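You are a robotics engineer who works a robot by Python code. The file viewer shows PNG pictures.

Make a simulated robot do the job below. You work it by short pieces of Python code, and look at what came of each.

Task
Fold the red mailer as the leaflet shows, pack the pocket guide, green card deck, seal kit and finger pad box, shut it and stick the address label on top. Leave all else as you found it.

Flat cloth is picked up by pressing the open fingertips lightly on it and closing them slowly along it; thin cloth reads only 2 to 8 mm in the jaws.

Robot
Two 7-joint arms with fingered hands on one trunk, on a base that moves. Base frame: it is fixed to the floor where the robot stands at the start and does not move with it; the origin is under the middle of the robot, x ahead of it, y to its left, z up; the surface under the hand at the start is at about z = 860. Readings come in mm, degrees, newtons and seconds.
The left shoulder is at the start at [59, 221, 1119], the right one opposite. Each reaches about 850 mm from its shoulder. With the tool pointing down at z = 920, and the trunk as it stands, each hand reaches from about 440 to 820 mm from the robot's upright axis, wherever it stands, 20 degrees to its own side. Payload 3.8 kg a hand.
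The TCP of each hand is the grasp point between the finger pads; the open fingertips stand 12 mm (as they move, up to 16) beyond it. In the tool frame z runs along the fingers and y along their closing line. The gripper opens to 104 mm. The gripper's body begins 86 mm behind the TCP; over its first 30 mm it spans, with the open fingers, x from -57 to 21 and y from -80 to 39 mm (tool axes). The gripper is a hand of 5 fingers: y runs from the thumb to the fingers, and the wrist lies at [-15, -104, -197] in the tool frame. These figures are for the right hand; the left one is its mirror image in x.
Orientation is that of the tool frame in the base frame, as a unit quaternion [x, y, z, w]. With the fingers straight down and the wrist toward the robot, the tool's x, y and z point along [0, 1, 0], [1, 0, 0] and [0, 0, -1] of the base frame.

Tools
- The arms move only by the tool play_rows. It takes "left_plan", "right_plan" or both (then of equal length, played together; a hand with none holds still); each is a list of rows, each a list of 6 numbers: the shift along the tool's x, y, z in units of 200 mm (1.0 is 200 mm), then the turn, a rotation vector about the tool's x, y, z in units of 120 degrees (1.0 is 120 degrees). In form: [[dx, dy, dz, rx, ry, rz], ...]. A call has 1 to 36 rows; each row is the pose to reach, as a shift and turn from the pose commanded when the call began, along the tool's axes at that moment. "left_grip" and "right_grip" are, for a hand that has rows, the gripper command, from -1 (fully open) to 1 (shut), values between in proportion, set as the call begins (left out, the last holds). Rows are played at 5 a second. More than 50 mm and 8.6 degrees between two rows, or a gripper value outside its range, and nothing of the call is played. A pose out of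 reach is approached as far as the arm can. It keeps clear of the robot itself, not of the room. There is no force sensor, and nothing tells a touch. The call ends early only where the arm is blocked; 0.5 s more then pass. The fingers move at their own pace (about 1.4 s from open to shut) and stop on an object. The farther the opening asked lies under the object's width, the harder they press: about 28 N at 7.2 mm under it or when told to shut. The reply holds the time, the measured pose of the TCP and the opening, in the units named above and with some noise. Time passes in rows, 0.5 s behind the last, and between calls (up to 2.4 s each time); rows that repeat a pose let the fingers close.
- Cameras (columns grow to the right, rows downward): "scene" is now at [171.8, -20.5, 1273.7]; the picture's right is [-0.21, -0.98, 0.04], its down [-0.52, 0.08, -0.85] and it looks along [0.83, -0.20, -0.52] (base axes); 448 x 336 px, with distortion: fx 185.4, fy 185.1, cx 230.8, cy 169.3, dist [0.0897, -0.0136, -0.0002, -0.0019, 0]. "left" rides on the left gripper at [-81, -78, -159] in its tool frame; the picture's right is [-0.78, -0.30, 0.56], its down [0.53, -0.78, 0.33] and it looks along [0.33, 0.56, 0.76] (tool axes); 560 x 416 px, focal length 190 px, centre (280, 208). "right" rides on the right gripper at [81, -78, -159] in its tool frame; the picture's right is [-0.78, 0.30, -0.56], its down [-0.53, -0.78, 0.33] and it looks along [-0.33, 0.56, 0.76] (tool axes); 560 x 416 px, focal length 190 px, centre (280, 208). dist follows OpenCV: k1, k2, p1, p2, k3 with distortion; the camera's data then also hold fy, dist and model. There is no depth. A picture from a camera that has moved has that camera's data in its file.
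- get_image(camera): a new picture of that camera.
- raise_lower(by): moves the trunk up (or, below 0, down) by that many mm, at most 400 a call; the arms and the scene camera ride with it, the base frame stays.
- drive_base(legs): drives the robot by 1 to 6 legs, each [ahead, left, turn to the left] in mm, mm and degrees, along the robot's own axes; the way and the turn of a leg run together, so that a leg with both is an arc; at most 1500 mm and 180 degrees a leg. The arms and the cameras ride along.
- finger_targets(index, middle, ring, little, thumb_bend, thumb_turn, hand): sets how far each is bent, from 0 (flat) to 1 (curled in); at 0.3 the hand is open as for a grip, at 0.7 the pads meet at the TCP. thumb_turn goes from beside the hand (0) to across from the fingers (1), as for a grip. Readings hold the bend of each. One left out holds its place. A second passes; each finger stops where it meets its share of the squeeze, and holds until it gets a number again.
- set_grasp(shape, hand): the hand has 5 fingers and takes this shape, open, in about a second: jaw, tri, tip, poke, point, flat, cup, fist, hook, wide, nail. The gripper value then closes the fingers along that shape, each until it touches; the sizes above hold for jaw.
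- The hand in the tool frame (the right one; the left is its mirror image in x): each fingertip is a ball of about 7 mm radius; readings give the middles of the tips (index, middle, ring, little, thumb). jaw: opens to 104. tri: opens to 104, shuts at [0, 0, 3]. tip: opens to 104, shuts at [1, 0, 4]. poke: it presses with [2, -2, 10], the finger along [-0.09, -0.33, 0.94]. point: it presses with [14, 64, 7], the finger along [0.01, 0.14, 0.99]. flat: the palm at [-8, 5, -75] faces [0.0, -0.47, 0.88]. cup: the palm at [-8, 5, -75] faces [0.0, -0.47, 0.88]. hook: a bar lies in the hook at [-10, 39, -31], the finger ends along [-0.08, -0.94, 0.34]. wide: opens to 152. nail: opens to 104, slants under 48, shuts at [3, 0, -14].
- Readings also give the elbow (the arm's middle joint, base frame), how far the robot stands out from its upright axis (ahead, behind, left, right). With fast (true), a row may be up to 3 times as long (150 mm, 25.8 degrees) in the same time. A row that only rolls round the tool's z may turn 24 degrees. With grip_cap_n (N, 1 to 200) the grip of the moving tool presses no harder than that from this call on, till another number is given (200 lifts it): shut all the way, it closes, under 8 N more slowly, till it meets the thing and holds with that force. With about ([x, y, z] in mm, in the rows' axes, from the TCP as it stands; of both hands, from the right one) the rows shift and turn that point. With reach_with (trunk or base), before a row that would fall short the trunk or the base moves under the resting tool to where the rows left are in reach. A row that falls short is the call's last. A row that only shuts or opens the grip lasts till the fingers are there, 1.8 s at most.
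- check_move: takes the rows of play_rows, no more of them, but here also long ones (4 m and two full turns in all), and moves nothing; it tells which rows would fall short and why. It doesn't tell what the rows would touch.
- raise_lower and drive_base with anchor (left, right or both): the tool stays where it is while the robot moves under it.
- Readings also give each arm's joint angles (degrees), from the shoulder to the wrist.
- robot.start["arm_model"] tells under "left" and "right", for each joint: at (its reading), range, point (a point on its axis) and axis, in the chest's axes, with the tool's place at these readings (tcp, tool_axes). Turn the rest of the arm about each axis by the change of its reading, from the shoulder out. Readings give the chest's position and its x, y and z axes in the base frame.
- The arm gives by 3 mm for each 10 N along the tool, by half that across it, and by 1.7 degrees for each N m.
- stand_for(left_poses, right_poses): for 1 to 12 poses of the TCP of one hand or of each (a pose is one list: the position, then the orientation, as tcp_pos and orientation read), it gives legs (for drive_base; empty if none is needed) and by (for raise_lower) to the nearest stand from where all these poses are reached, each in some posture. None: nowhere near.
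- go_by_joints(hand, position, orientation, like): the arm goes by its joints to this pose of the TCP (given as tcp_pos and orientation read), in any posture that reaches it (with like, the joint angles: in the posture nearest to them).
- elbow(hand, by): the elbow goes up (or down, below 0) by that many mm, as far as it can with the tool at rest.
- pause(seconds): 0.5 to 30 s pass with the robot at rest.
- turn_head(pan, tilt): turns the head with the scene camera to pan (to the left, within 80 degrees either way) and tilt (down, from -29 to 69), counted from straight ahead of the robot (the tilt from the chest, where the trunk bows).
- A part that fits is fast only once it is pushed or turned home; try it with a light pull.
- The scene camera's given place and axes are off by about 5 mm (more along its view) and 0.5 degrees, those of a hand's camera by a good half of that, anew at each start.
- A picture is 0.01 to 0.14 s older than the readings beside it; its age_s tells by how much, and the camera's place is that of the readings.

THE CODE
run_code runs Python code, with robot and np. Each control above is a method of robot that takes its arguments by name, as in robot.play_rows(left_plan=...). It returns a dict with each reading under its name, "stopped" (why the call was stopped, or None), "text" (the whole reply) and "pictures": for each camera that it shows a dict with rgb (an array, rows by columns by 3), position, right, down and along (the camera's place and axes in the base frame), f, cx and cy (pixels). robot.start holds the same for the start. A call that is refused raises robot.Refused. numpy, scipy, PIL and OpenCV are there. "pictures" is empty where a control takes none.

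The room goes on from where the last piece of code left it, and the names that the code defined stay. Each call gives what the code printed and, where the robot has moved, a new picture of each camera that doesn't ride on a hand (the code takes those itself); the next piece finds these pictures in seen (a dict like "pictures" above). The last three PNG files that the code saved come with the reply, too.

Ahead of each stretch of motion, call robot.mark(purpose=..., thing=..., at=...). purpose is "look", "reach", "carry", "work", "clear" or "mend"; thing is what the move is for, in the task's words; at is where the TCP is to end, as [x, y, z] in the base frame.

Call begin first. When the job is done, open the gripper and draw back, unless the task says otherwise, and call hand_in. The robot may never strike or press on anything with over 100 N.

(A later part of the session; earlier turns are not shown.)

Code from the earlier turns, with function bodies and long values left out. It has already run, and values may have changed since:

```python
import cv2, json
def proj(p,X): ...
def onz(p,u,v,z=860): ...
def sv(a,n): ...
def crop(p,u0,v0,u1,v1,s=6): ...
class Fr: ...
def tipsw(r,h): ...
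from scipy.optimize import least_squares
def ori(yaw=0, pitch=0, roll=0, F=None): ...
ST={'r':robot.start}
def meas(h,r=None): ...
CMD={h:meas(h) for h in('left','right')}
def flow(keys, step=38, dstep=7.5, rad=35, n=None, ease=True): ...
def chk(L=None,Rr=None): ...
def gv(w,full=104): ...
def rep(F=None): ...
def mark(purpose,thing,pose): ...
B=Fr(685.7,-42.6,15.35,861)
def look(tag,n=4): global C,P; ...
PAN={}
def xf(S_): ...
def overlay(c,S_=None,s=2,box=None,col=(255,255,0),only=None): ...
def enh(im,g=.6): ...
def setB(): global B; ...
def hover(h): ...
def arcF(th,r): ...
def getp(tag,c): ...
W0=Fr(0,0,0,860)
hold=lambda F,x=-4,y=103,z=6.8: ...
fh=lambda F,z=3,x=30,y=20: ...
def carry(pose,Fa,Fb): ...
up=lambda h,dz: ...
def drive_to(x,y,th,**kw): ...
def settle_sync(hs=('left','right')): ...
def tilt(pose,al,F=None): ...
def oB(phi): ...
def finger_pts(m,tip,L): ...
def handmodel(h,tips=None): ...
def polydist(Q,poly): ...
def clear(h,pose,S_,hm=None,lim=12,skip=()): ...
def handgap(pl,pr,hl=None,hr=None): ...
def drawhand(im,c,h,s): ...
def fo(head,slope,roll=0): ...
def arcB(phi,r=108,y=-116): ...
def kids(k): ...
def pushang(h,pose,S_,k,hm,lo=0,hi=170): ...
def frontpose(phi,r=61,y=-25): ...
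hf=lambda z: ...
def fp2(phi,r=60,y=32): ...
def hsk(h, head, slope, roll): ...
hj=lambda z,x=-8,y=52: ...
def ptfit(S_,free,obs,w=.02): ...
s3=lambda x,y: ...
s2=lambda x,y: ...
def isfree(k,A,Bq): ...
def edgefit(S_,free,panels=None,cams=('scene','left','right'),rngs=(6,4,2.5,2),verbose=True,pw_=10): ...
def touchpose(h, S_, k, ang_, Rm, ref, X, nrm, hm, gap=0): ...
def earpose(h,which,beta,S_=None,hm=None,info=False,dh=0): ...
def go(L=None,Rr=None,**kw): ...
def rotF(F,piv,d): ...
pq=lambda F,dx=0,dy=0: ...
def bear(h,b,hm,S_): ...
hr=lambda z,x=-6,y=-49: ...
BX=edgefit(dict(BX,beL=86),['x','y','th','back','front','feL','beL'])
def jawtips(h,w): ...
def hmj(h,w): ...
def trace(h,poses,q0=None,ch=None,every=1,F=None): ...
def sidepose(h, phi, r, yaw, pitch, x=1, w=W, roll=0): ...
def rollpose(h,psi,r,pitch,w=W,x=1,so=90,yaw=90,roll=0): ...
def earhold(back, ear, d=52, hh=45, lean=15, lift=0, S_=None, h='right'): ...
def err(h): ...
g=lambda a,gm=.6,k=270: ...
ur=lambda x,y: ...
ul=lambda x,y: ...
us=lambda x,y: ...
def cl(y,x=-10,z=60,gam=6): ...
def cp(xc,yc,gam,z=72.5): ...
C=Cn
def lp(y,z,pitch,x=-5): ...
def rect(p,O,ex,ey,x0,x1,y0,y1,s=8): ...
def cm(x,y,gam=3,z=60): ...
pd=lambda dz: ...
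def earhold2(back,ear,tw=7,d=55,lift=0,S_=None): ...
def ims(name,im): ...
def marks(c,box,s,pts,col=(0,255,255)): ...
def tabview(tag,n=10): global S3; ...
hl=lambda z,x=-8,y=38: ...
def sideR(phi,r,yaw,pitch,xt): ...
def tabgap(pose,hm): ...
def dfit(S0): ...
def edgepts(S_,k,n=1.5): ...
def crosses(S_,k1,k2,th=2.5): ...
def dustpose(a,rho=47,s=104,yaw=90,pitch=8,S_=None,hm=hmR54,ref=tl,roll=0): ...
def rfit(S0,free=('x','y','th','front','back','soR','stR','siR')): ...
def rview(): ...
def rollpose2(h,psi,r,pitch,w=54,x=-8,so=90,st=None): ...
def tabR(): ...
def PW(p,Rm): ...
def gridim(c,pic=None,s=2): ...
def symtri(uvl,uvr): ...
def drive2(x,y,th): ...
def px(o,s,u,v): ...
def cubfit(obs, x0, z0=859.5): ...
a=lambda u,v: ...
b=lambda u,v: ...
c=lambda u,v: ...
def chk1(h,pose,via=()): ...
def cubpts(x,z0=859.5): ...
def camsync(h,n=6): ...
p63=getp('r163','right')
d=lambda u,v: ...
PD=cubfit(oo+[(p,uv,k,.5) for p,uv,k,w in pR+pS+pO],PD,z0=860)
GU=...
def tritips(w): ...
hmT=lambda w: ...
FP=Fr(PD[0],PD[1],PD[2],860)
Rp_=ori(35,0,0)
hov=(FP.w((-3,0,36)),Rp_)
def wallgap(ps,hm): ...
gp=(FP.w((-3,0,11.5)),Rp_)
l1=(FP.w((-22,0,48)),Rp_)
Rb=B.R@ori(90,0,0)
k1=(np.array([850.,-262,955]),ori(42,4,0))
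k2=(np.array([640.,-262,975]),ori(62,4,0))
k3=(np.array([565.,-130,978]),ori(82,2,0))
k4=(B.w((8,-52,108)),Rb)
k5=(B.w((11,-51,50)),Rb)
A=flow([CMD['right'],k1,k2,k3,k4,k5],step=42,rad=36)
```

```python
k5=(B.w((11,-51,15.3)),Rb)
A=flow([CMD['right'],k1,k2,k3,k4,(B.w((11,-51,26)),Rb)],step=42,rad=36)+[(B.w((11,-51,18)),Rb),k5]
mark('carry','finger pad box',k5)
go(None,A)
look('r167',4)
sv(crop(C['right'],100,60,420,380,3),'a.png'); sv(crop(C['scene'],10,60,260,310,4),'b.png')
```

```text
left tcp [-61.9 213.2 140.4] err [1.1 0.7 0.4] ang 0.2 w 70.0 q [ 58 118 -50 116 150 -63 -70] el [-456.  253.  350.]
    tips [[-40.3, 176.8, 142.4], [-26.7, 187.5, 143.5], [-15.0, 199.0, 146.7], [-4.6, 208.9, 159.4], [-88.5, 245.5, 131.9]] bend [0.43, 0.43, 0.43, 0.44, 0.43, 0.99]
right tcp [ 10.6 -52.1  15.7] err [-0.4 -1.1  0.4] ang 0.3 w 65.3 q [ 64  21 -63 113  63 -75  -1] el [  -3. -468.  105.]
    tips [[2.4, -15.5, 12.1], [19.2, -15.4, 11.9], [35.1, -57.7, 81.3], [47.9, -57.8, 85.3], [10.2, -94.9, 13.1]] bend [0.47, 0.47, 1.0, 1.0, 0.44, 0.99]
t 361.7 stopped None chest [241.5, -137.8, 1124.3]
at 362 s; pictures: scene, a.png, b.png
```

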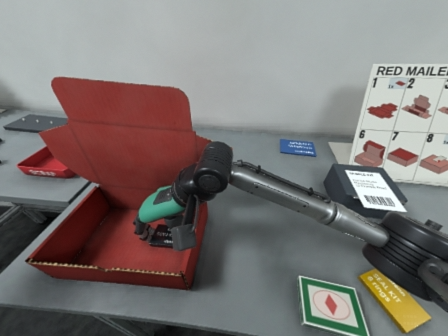

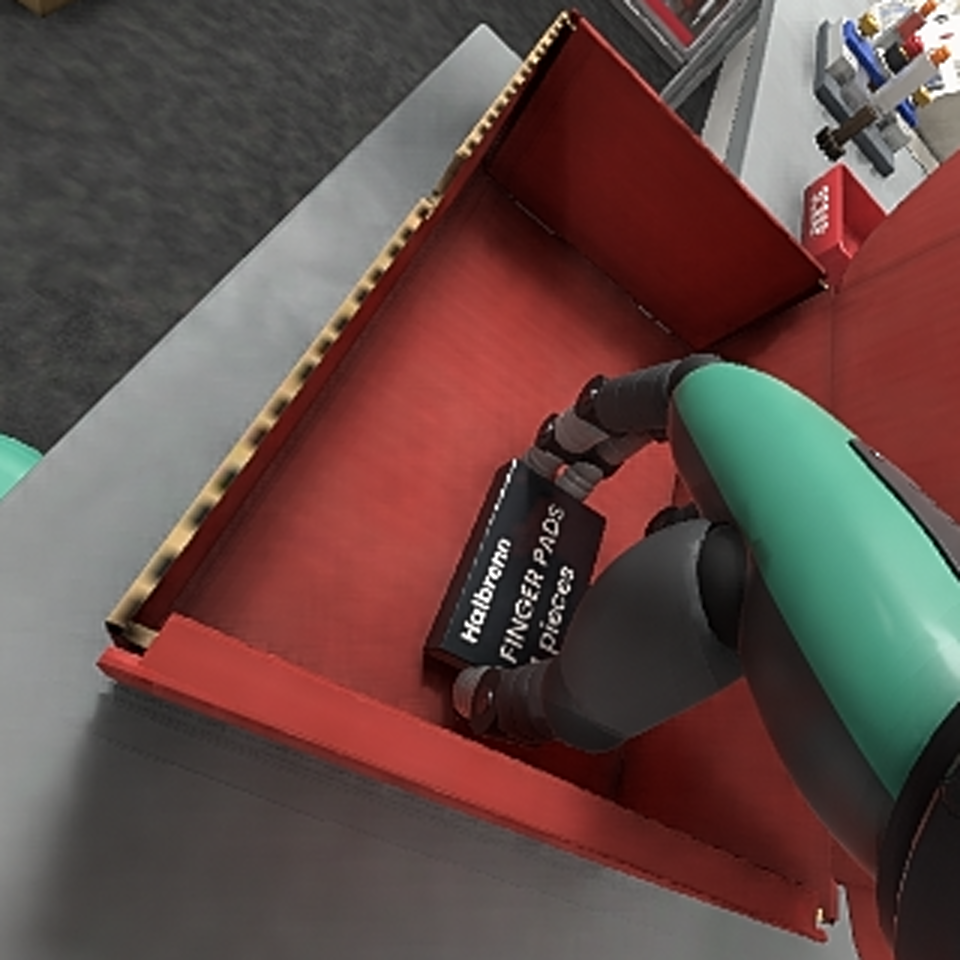

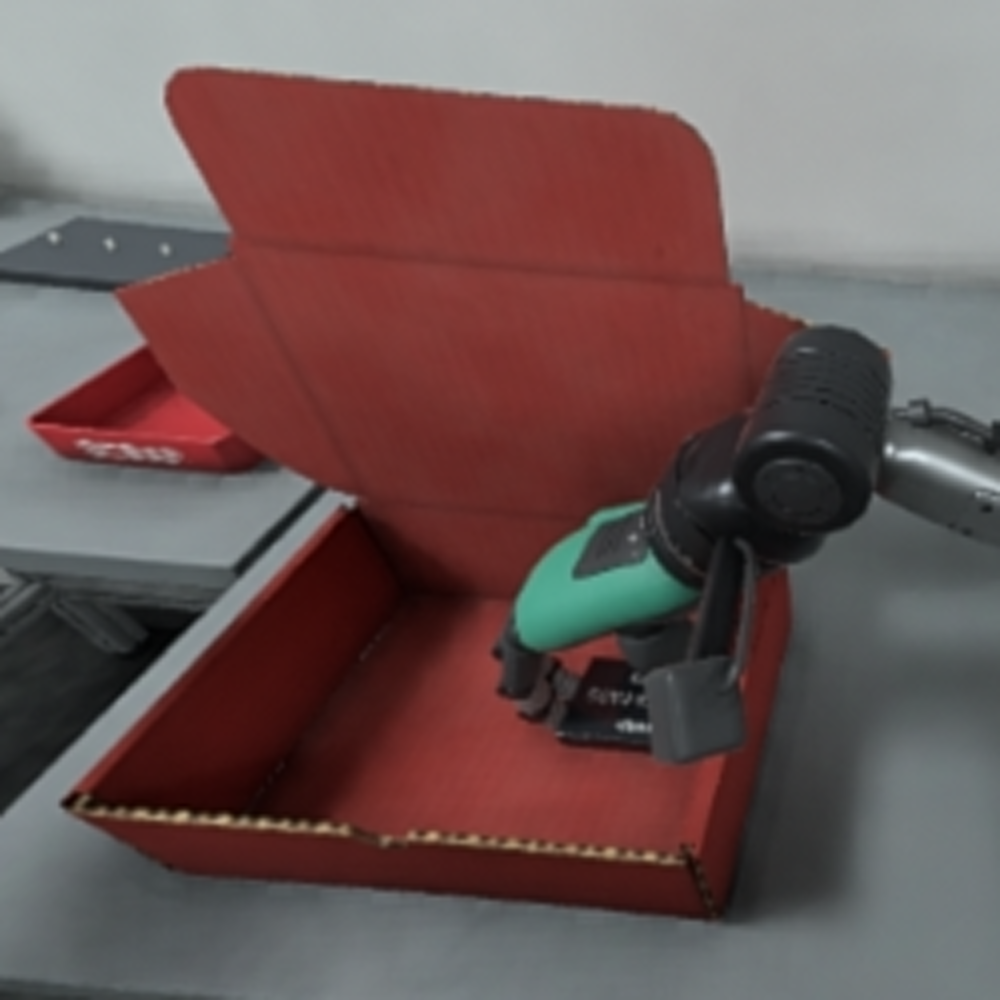

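```python
def cubfit2(obs,x0,dims,z0=860):
    def pt(x,k): return Fr(x[0],x[1],x[2],z0).w((k[0]*dims[0]/2,k[1]*dims[1]/2,k[2]*dims[2]))
    s=least_squares(lambda x:np.concatenate([(proj(p,pt(x,k))-np.array(uv))*w for p,uv,k,w in obs]),np.array(x0[:3],float)); print(s.x.round(1),'res',np.abs(s.fun).max().round(2)); return np.r_[s.x,dims]
GU=cubfit2([(p63,d(415,438),(1,1,1),1),(p63,d(218,770),(-1,1,1),1),(p63,d(215,775),(-1,1,0),1),(p63,d(702,1003),(-1,-1,0),1),(p63,d(705,996),(-1,-1,1),1)],GU,(84,120,5))
FG=Fr(GU[0],GU[1],GU[2],860); Rg=ori(GU[2],0,0)
u1=(B.w((11,-49,108)),Rb)
mark('clear','finger pad box',u1)
A0=[CMD['right']]*2+[(B.w((11,-50,z)),Rb) for z in(24,52)]
hov=(FG.w((-1,24,32)),Rg)
k3=(np.array([565.,-130,980]),ori(78,2,0)); k2=(np.array([660.,-262,980]),ori(48,4,0)); k1=(np.array([900.,-295,945]),ori(3,3,0))
A=flow([A0[-1],u1,k3,k2,k1,hov],step=46,dstep=8,rad=36)
cl=[clear('right',p,BX,hmT(80),5) for p in A0[2:]+A]; print(cl, [wallgap(p,hmT(100)) for p in A[-5:]])
assert not any(cl[1:])
go(None,A0+A[:4],rg=gv(76),quiet=True)
mark('reach','pocket guide',hov)
go(None,A[4:],rg=gv(94),quiet=True); rep(FG)
look('r168',4)
sv(marks('right',(150,110,370,360),5,cubpts(GU,860)),'a.png'); sv(crop(C['scene'],10,60,448,336,3),'b.png')
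```

```text
[ 970.6 -333.2   -5.8] res 1.98
[{}, {}, {}, {}, {}, {}, {}, {}, {}, {}, {}, {}, {}, {}, {}, {}, {}, {}, {}] [151, 108, 67, 37, 20]
left tcp [-500.7  567.9  140.4] err [1.1 0.6 0.4] ang 0.2 w 70.0 q [ 58 118 -50 116 150 -63 -70] el [-896.  587.  350.]
    tips [[-477.0, 532.8, 142.4], [-464.1, 544.2, 143.5], [-453.0, 556.4, 146.7], [-443.1, 566.7, 159.4], [-528.9, 598.7, 131.9]] bend [0.43, 0.43, 0.43, 0.44, 0.43, 0.99]
right tcp [-1.3 25.5 30.2] err [-0.3  1.5 -1.8] ang 0.4 w 94.5 q [ 74  30 -45  64  35 -74  34] el [-388. -149.  160.]
    tips [[52.6, 34.9, 26.5], [53.3, 17.1, 26.6], [-7.6, 0.8, 84.9], [-8.8, -10.8, 92.2], [-55.7, 25.2, 27.7]] bend [0.34, 0.34, 0.95, 0.96, 0.33, 0.97]
t 367.9 stopped None chest [242.9, -137.4, 1122.8]
at 368 s; pictures: scene, a.png, b.png
```

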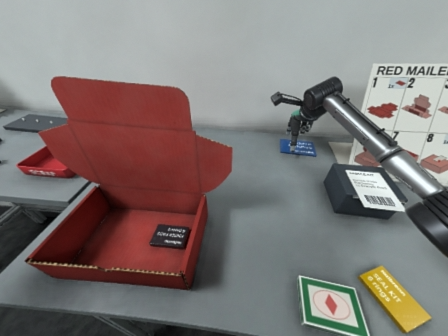

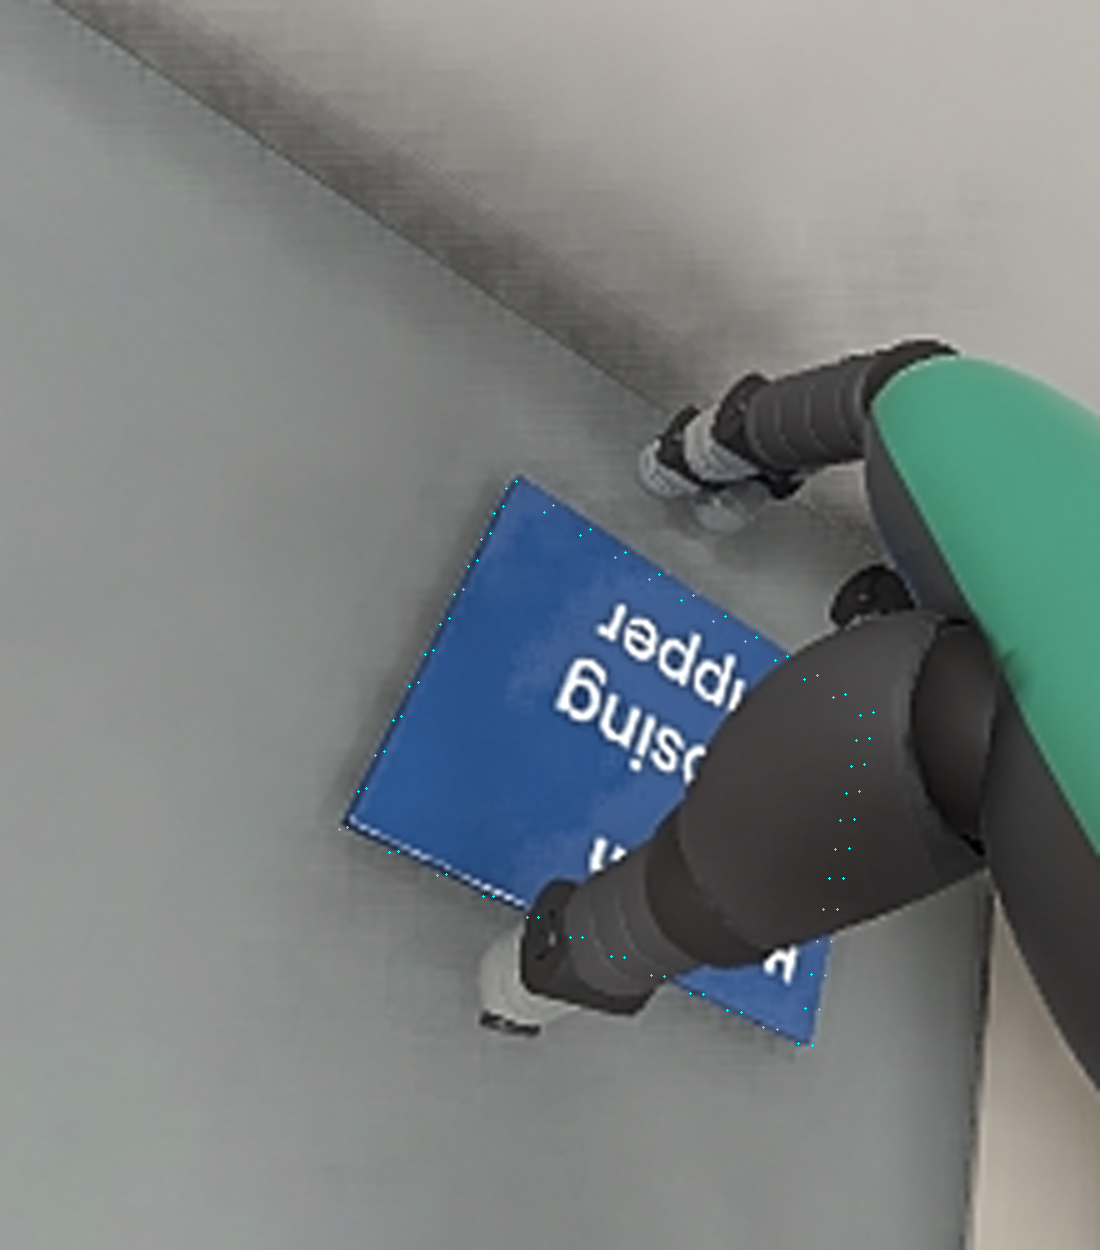

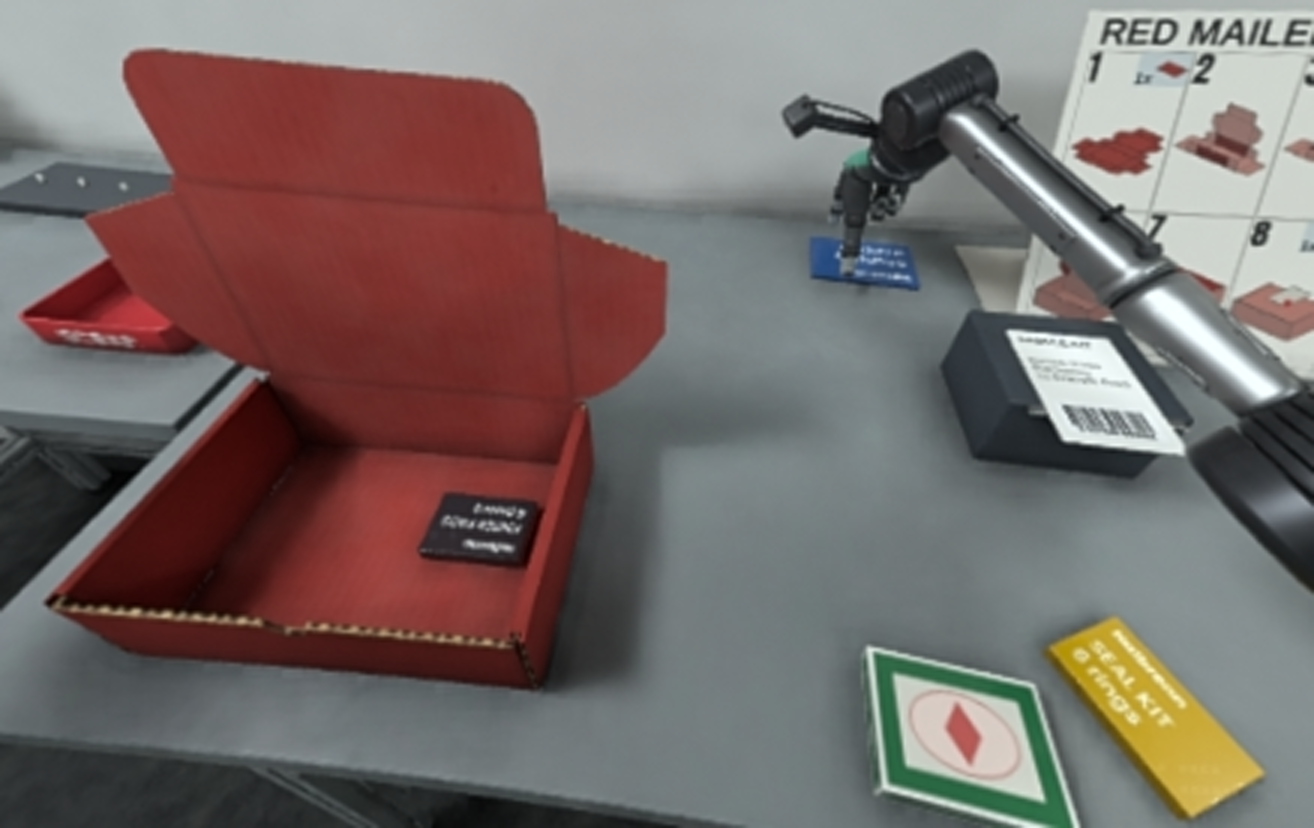

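```python
gp=(FG.w((0.5,23,10.8)),Rg)
mark('reach','pocket guide',gp)
go(None,[(FG.w((0.5,23,z)),Rg) for z in(20,13,10.8)],quiet=True); print((meas('right')[0]-gp[0]).round(1),FG.l(tipsw(ST['r'],'right')).round(1).tolist())
go(None,[gp],rg=gv(81),grip_cap_n=10,quiet=True); print((meas('right')[0]-gp[0]).round(1),FG.l(tipsw(ST['r'],'right')).round(1).tolist(),ST['r']['right_grip_width'])
zd=870.3
keys=[gp,(np.array([925.,-290,zd]),ori(8,0,0)),(np.array([850.,-272,zd]),ori(52,0,0)),(np.array([755.,-290,zd]),ori(98,0,0))]
A=flow(keys,step=24,dstep=7,rad=25)
print(len(A))
mark('carry','pocket guide',A[-1])
go(None,A,quiet=True); rep(W0)
look('r169',4)
sv(crop(C['right'],100,60,420,400,3),'a.png'); sv(crop(C['scene'],150,80,448,336,4),'b.png')
```

```text
[0.2 0.9 0.1] [[54.5, 33.4, 7.5], [55.2, 15.6, 7.7], [-6.1, -0.7, 65.7], [-7.2, -12.2, 72.9], [-53.8, 23.5, 8.1]]
[-0.   1.   0.3] [[48.4, 32.7, 8.1], [48.9, 15.3, 7.3], [-5.7, -1.1, 73.3], [-7.0, -12.1, 78.1], [-47.2, 23.5, 6.9]] 82.7
17
left tcp [529.8 282.3 140.3] err [1.2 0.5 0.3] ang 0.2 w 70.0 q [ 58 118 -50 116 150 -63 -70] el [138. 341. 350.]
    tips [[549.7, 245.0, 142.3], [563.8, 255.1, 143.4], [576.1, 266.0, 146.6], [586.9, 275.3, 159.3], [504.8, 315.8, 131.8]] bend [0.43, 0.43, 0.43, 0.44, 0.43, 0.99]
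right tcp [ 754.  -290.    12.3] err [-1.  0.  2.] ang 0.4 w 81.7 q [ 56  50 -37  91  97 -88 -62] el [ 502. -540.  133.]
    tips [[738.7, -243.7, 9.6], [756.3, -241.6, 9.1], [779.7, -292.7, 72.3], [790.1, -291.2, 77.5], [760.8, -339.1, 8.8]] bend [0.39, 0.39, 0.98, 0.99, 0.39, 0.98]
t 374.3 stopped None chest [242.1, -137.2, 1123.9]
at 374 s; pictures: scene, a.png, b.png
```

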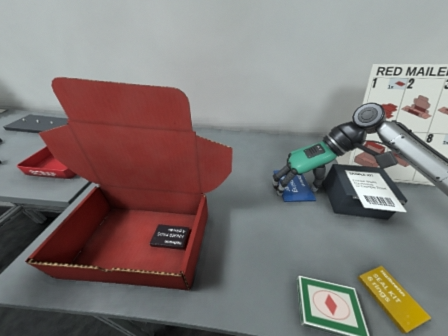

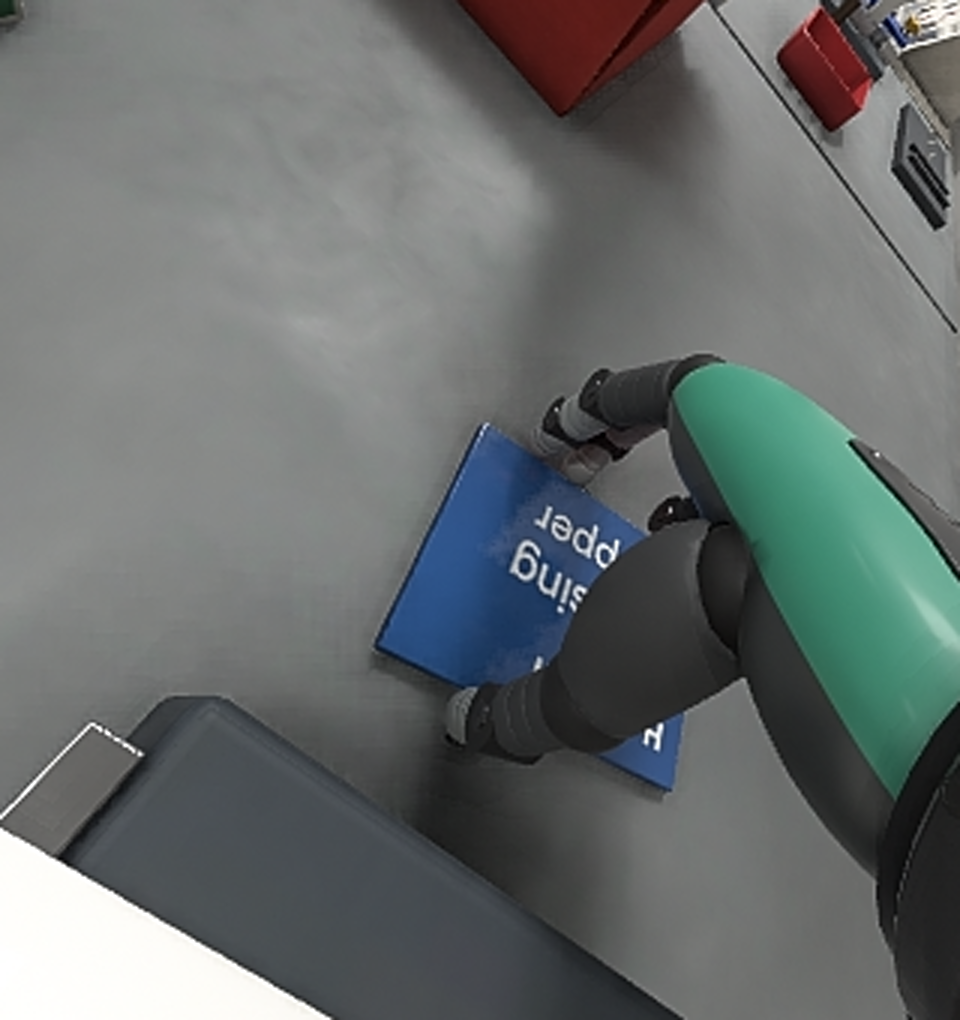

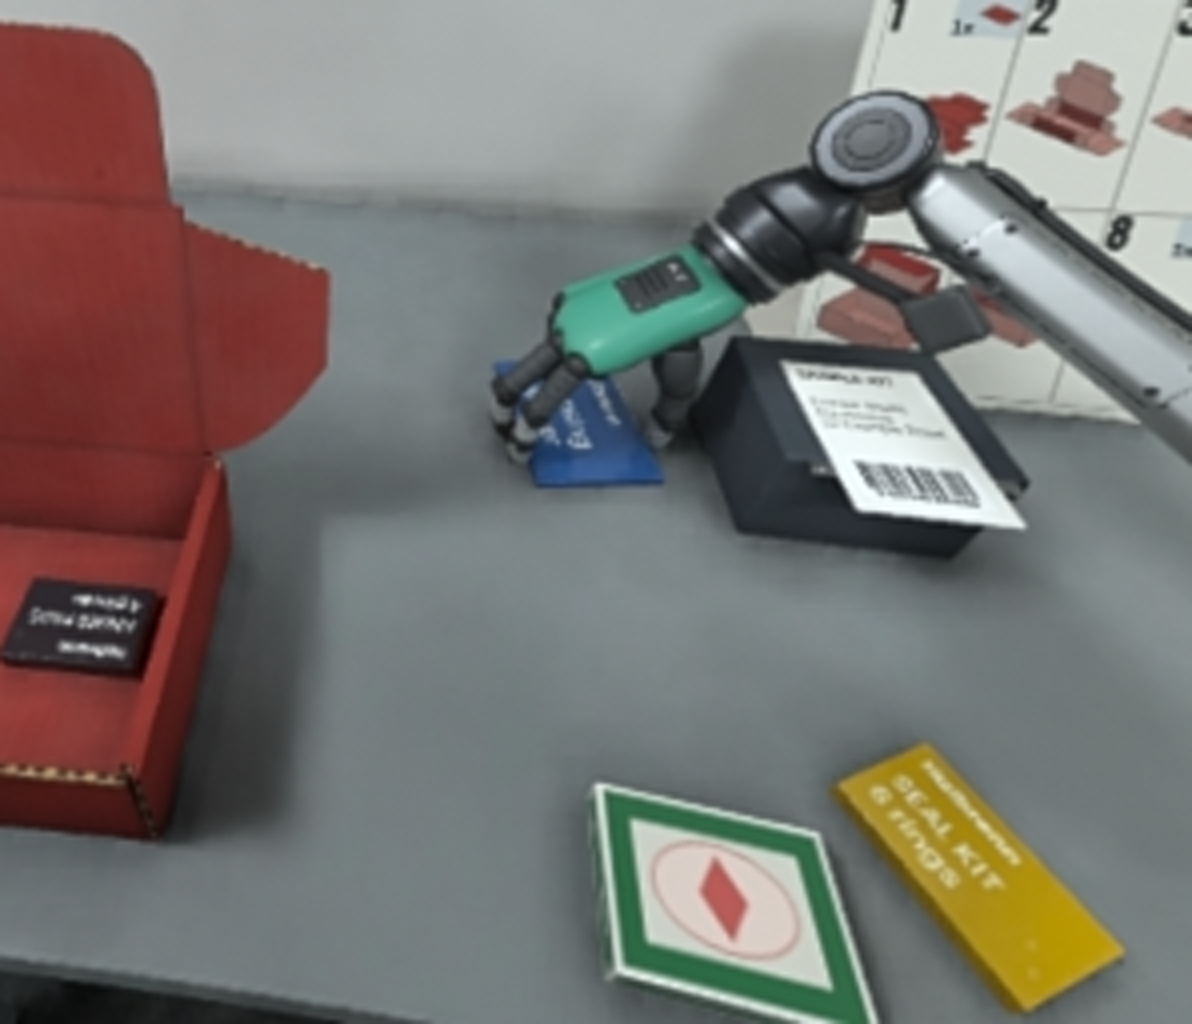

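```python
robot.mark(purpose='carry',thing='pocket guide',at=[494,-151,871])
drive2(2,105,-4)
look('r170',6)
sv(crop(C['right'],100,60,420,400,3),'a.png'); sv(crop(C['scene'],130,50,448,260,4),'b.png')
```

```text
[4.0, 105.7, -4.3] None
left tcp [395.  452.8 141.9] err [ 1.4 -0.4  1.9] ang 0.2 w 70.0 q [ 58 118 -50 116 150 -63 -70] el [ 22. 591. 352.]
    tips [[406.6, 412.1, 143.9], [422.5, 419.0, 145.0], [436.8, 427.1, 148.2], [449.4, 434.0, 160.9], [377.6, 490.8, 133.4]] bend [0.43, 0.43, 0.43, 0.44, 0.43, 0.99]
right tcp [ 495.8 -154.2   11.2] err [-0.3 -1.   0.9] ang 0.5 w 80.0 q [ 56  50 -37  91  97 -88 -62] el [ 192. -345.  135.]
    tips [[490.7, -105.7, 8.6], [507.1, -106.3, 8.4], [519.7, -162.3, 67.8], [532.0, -165.3, 74.1], [492.2, -202.6, 7.7]] bend [0.39, 0.39, 0.96, 0.97, 0.39, 0.98]
t 377.0 stopped None chest [26.6, 102.4, 1123.3]
at 377 s; pictures: scene, a.png, b.png
```

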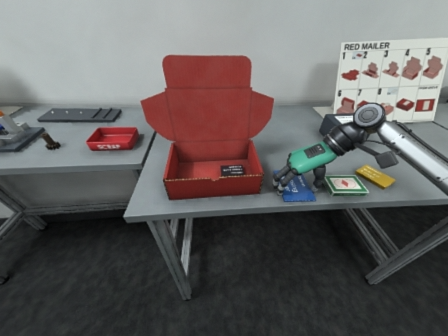

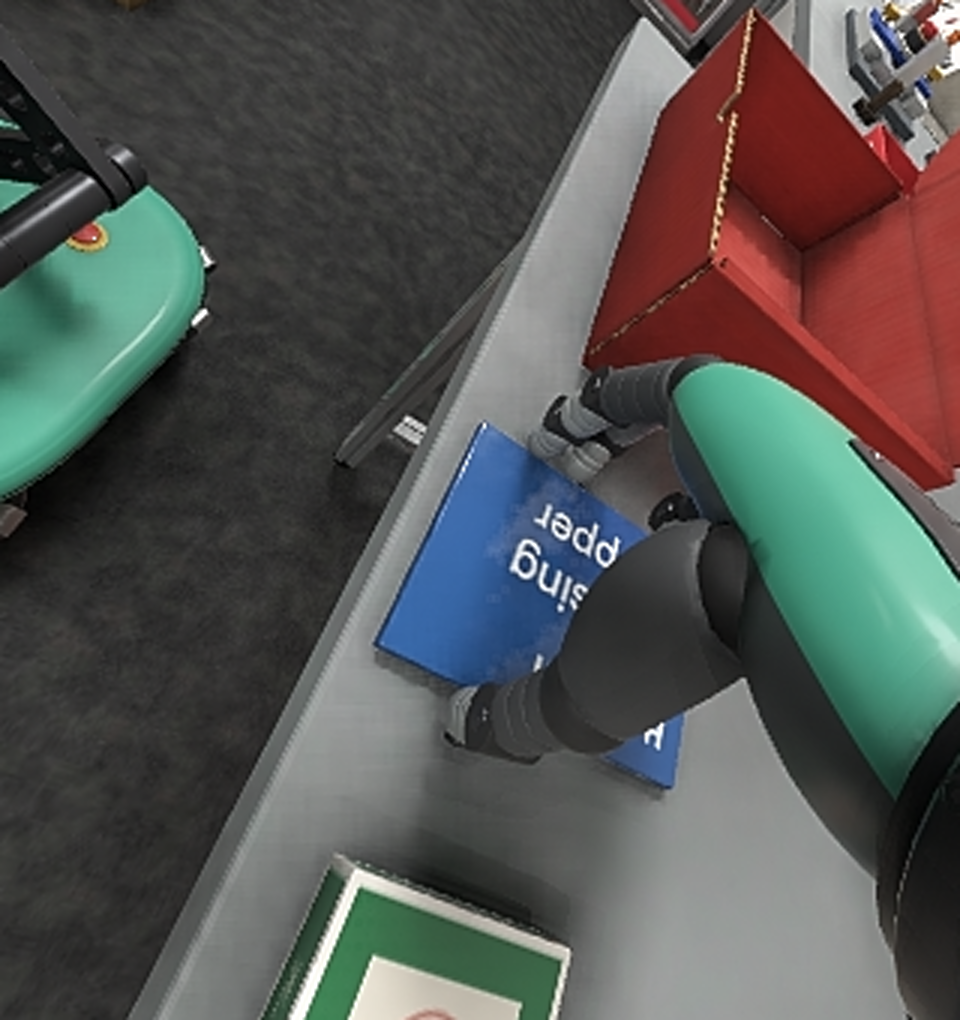

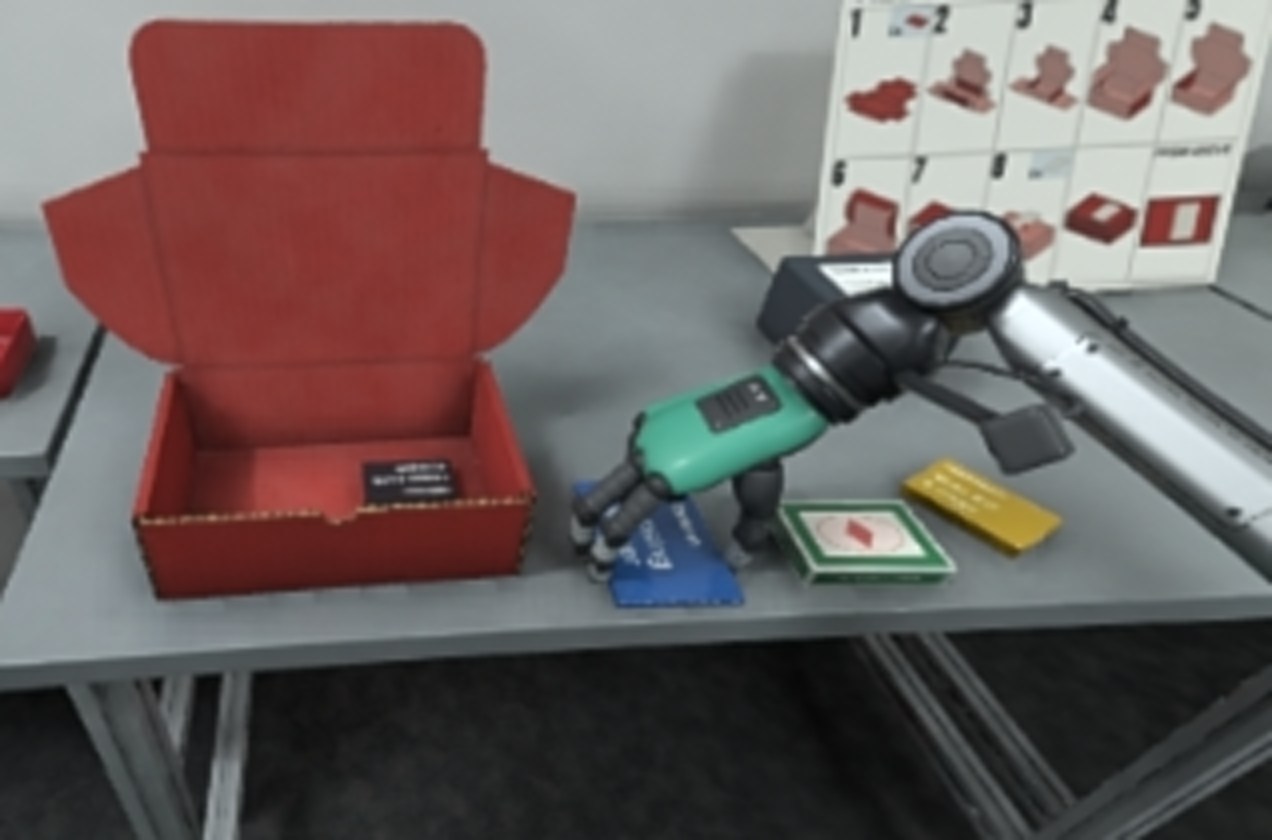

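```python
pr=C['right']; e=lambda u,v:px((100,60),3,u,v)
FH=Fr(*CMD['right'][0][:2],86-90,860)
print(np.degrees(np.arctan2(CMD['right'][1][1,1],CMD['right'][1][0,1])))
for uv,z in[((487,423),865),((375,648),862),((672,788),862)]: print('guide',FH.l(onz(pr,*e(*uv),z)).round(1))
im=rect(pr,FH.w((0,0,0)),FH.R[:,0],FH.R[:,1],-90,100,-170,110,4) 
im=np.ascontiguousarray(im)
for x in range(-80,101,10): cv2.line(im,(int((x+90)*4),0),(int((x+90)*4),im.shape[0]),(255,255,0) if x%50==0 else (0,200,255),1) if -70<=x<=-20 else None
sv(im,'a.png')
```

```text
86.0
guide [-33.1  41.    5. ]
guide [-34.7 -44.3   2. ]
guide [ 86.6 -44.1   2. ]
at 377 s; pictures: a.png
```

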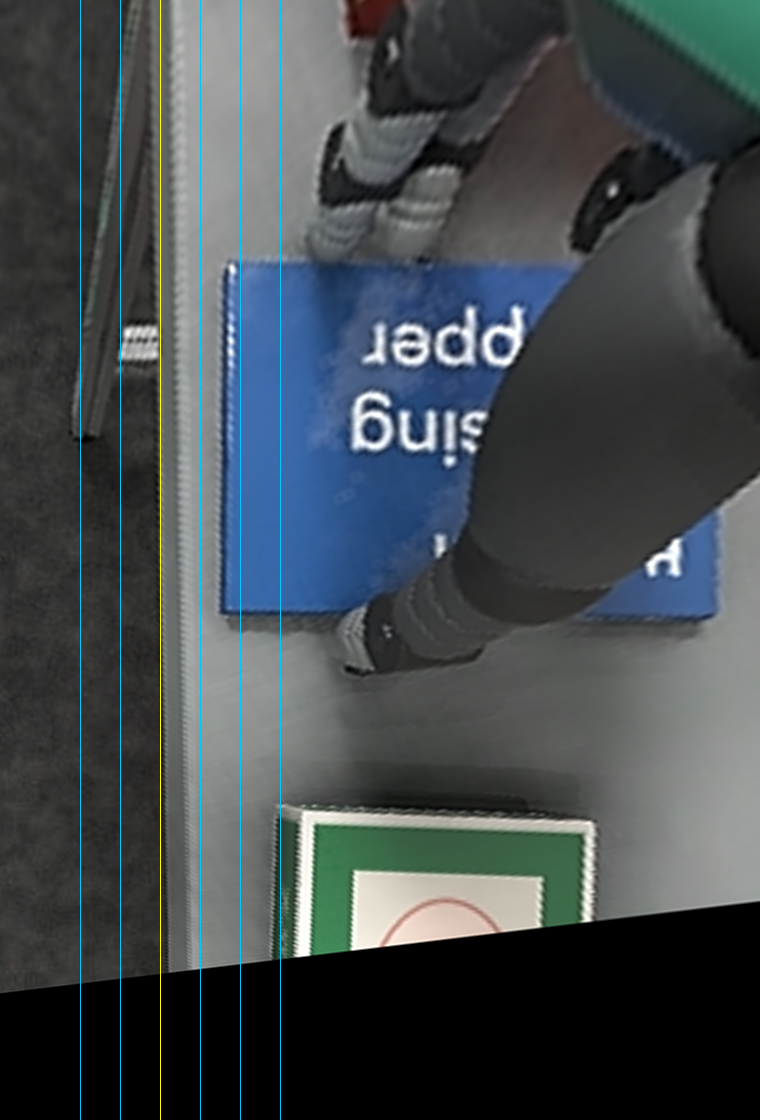

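```python
Rh=CMD['right'][1]
zz=CMD['right'][0][2]-860
P_=lambda x,z:(FH.w((x,0,z)),Rh)
mark('carry','pocket guide',P_(-63,zz))
go(None,[P_(x,zz) for x in(-10,-28,-46,-58,-63)],quiet=True); print(FH.l(meas('right')[0]).round(1))
mark('reach','pocket guide',P_(-63,3.5))
go(None,[P_(-63,zz)]+[P_(-63,z) for z in(8,3.5)],rg=gv(90),quiet=True); print(FH.l(tipsw(ST['r'],'right')).round(1).tolist())
go(None,[P_(-63,3.5)],rg=1,grip_cap_n=12,quiet=True); print(FH.l(tipsw(ST['r'],'right')).round(1).tolist(),ST['r']['right_grip_width'])
look('r171',4)
sv(crop(C['right'],100,60,420,400,3),'a.png'); sv(crop(C['scene'],240,120,380,230,8),'b.png')
```

```text
[-63.7  -0.5   9.9]
[[-71.7, 52.7, 1.3], [-55.5, 52.3, 0.6], [-37.2, -7.5, 59.9], [-25.7, -8.0, 66.0], [-62.1, -52.4, 0.9]]
[[-71.6, 48.5, 0.6], [-55.0, 46.8, 0.3], [-37.7, -6.3, 66.2], [-27.4, -7.5, 71.9], [-62.6, -46.2, 1.6]] 78.2
at 382 s; pictures: scene, a.png, b.png
```

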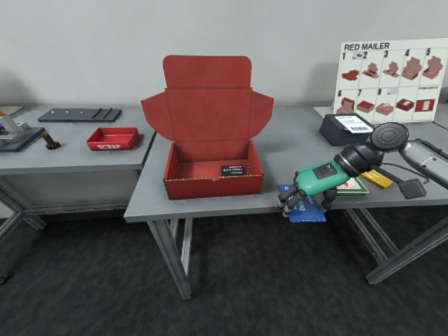

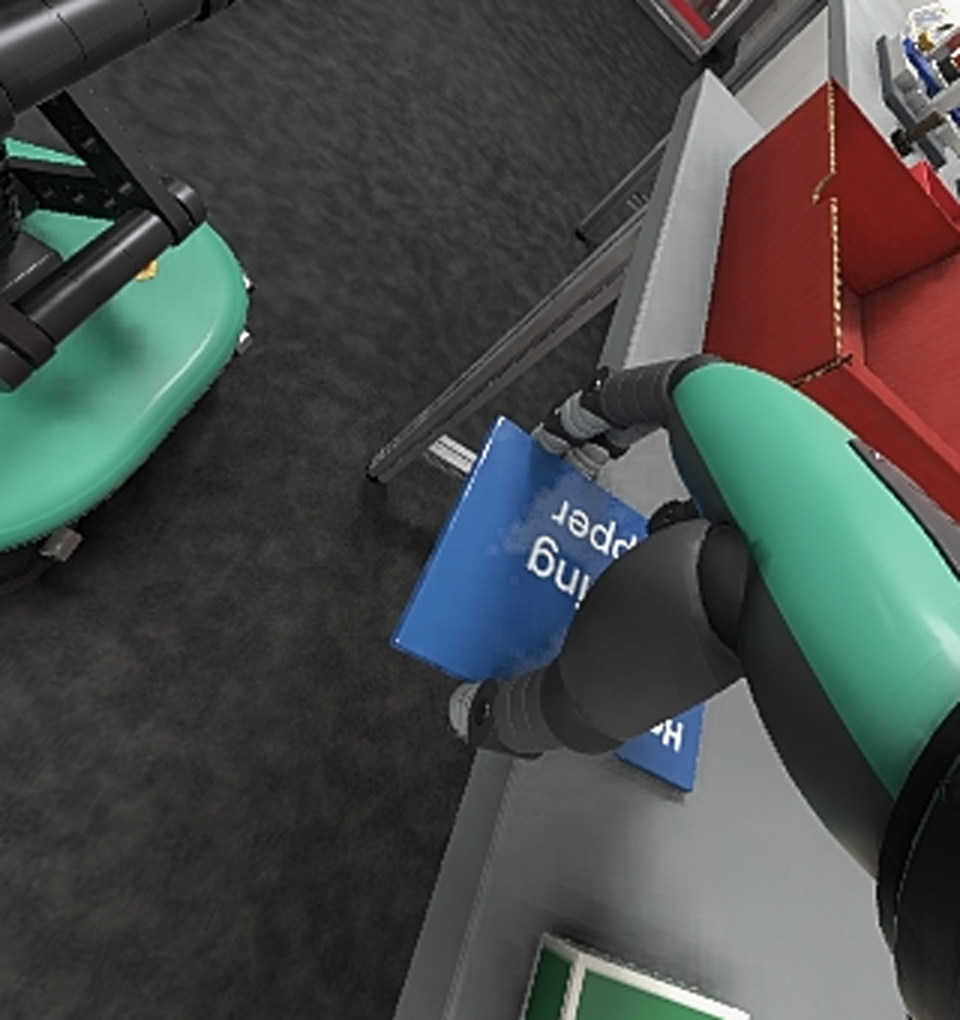

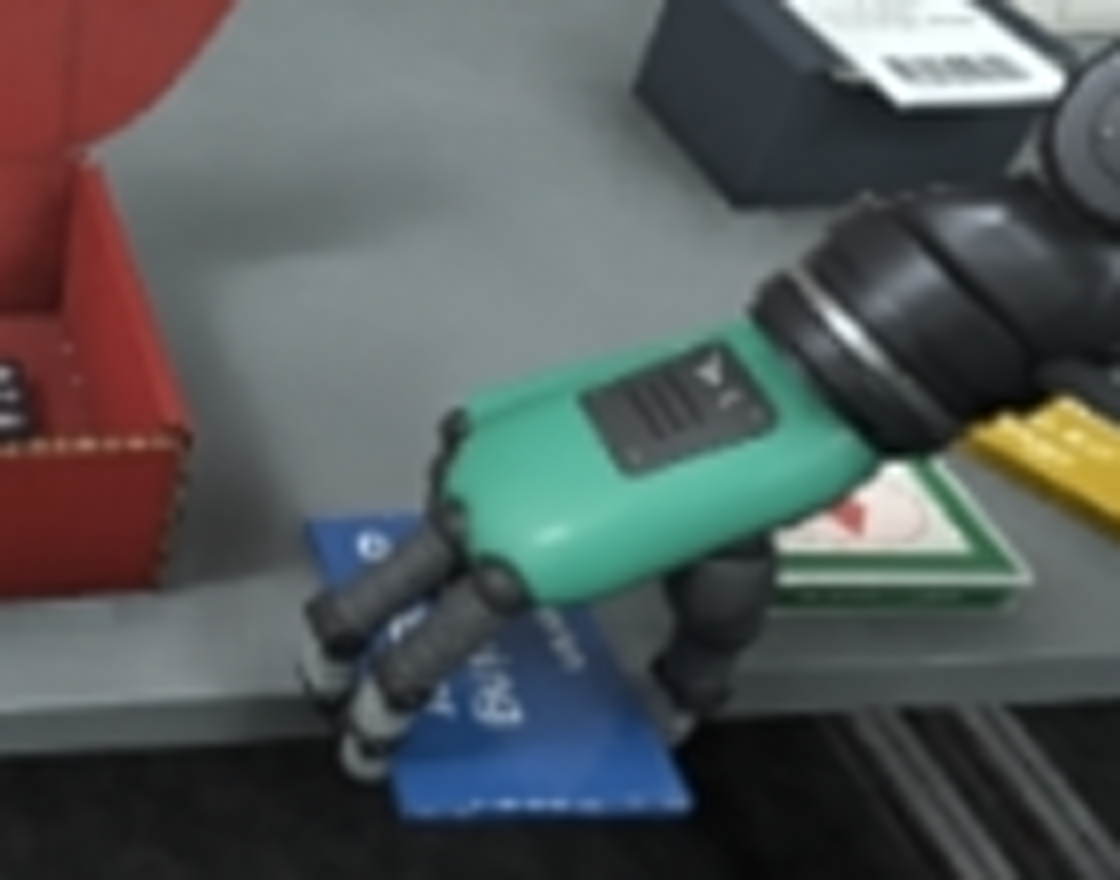

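```python
mark('carry','pocket guide',P_(-15,50))
go(None,[P_(-63,7),P_(-63,15),P_(-57,26),P_(-36,39),P_(-15,50)],quiet=True); print(FH.l(tipsw(ST['r'],'right')).round(1).tolist(),ST['r']['right_grip_width'])
look('r172',4)
S3=edgefit(BX,['x','y','th','front','back','lid','duR','duL'],panels=['base','front','back','lid','tuck','soL','soR','duL','duR'],cams=('scene','right'),rngs=(6,3,2),pw_=4)
sv(crop(C['right'],100,60,420,400,3),'a.png'); sv(crop(C['scene'],240,120,380,230,8),'b.png')
```

```text
[[-23.5, 47.7, 47.3], [-7.3, 46.4, 47.6], [8.3, -5.2, 115.9], [20.7, -6.2, 120.6], [-16.5, -46.9, 48.5]] 78.3
fit {'x': 583.0, 'y': 65.7, 'th': -2.2, 'front': 87.5, 'back': 90.3, 'lid': -7.6, 'duR': -7.4, 'duL': -1.8} n 379 med 0.29 {'front': 127, 'back': 2, 'lid': 5, 'duL': 39, 'duR': 34}
at 383 s; pictures: scene, a.png, b.png
```

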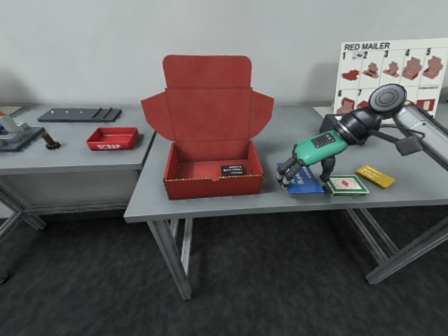

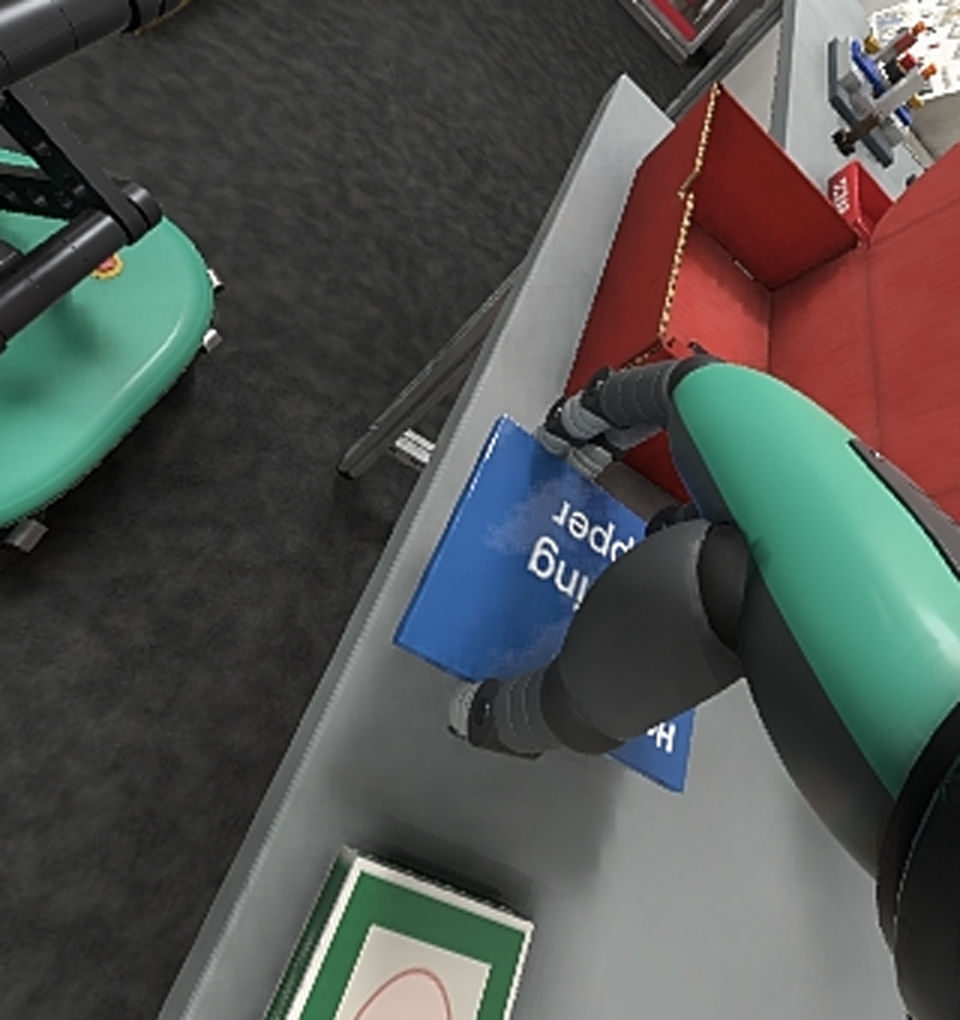

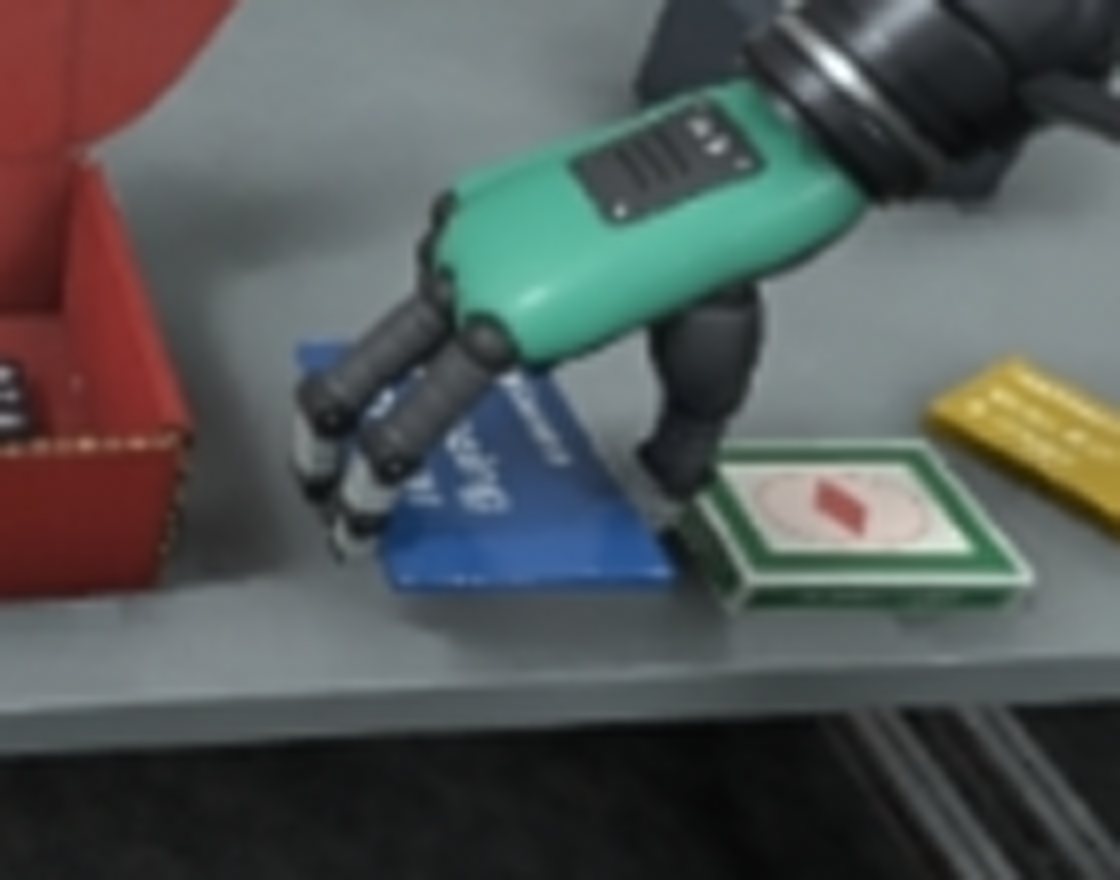

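```python
BX.update(x=582.7,y=66,th=-2.3); setB(); Rb=B.R@ori(90,0,0)
print(B.l(CMD['right'][0]))
kk=[CMD['right'],(B.w((-70,-195,105)),Rb),(B.w((-36,-70,116)),Rb),(B.w((-28,33,108)),Rb),(B.w((-28,33,28)),Rb)]
A=flow(kk,step=36,rad=26)+[(B.w((-28,33,z)),Rb) for z in(19,15.5)]
def objpts(pose,x0,x1,y0,y1,z0,z1):  # box in tool axes
    return pose[0]+np.array([[x,y,z] for x in np.linspace(x0,x1,9) for y in np.linspace(y0,y1,7) for z in(z0,z1)])@pose[1].T
def objclear(pose,bx,S_,lim=8):
    X=objpts(pose,*bx); T=xf(S_); out={}
    for k in PAN:
        d=polydist((X-T[k][1])@T[k][0],PAN[k][3]).min()
        if d<lim and k!='base': out[k]=round(float(d))
    return out
cl=[(clear('right',p,BX,hmT(92),5,skip=('base',)),objclear(p,(-89,33,-43,43,-2,7),BX)) for p in A]; print(cl)
assert not any(b for a,b in cl)
mark('carry','pocket guide',A[-1])
go(None,A)
look('r173',4)
sv(crop(C['right'],100,60,420,400,3),'a.png'); sv(crop(C['scene'],140,110,300,220,7),'b.png')
```

```text
[ -92.7 -222.    50. ]
[({}, {}), ({}, {}), ({}, {}), ({}, {}), ({}, {}), ({}, {}), ({}, {}), ({}, {}), ({}, {}), ({}, {}), ({}, {}), ({}, {}), ({}, {}), ({'table': ('thumb3', 4)}, {})]
left tcp [-203.4  379.3  141.8] err [1.1 0.  1.8] ang 0.2 w 70.0 q [ 58 118 -50 116 150 -63 -70] el [-581.  502.  352.]
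    tips [[-190.1, 339.1, 143.8], [-174.6, 346.7, 144.9], [-160.6, 355.4, 148.1], [-148.3, 362.7, 160.8], [-222.3, 416.6, 133.3]] bend [0.43, 0.43, 0.43, 0.44, 0.43, 0.99]
right tcp [-28.3  32.8  19.4] err [-0.3 -0.2  3.9] ang 0.3 w 78.6 q [ 72  15 -53  74  82 -81 -46] el [-264. -271.  139.]
    tips [[-37.6, 80.3, 16.0], [-20.4, 79.7, 15.4], [-3.3, 27.4, 85.1], [9.5, 27.7, 90.7], [-28.2, -13.9, 16.7]] bend [0.39, 0.39, 1.0, 1.0, 0.41, 0.99]
t 386.6 stopped None chest [26.6, 102.8, 1123.0]
at 387 s; pictures: scene, a.png, b.png
```

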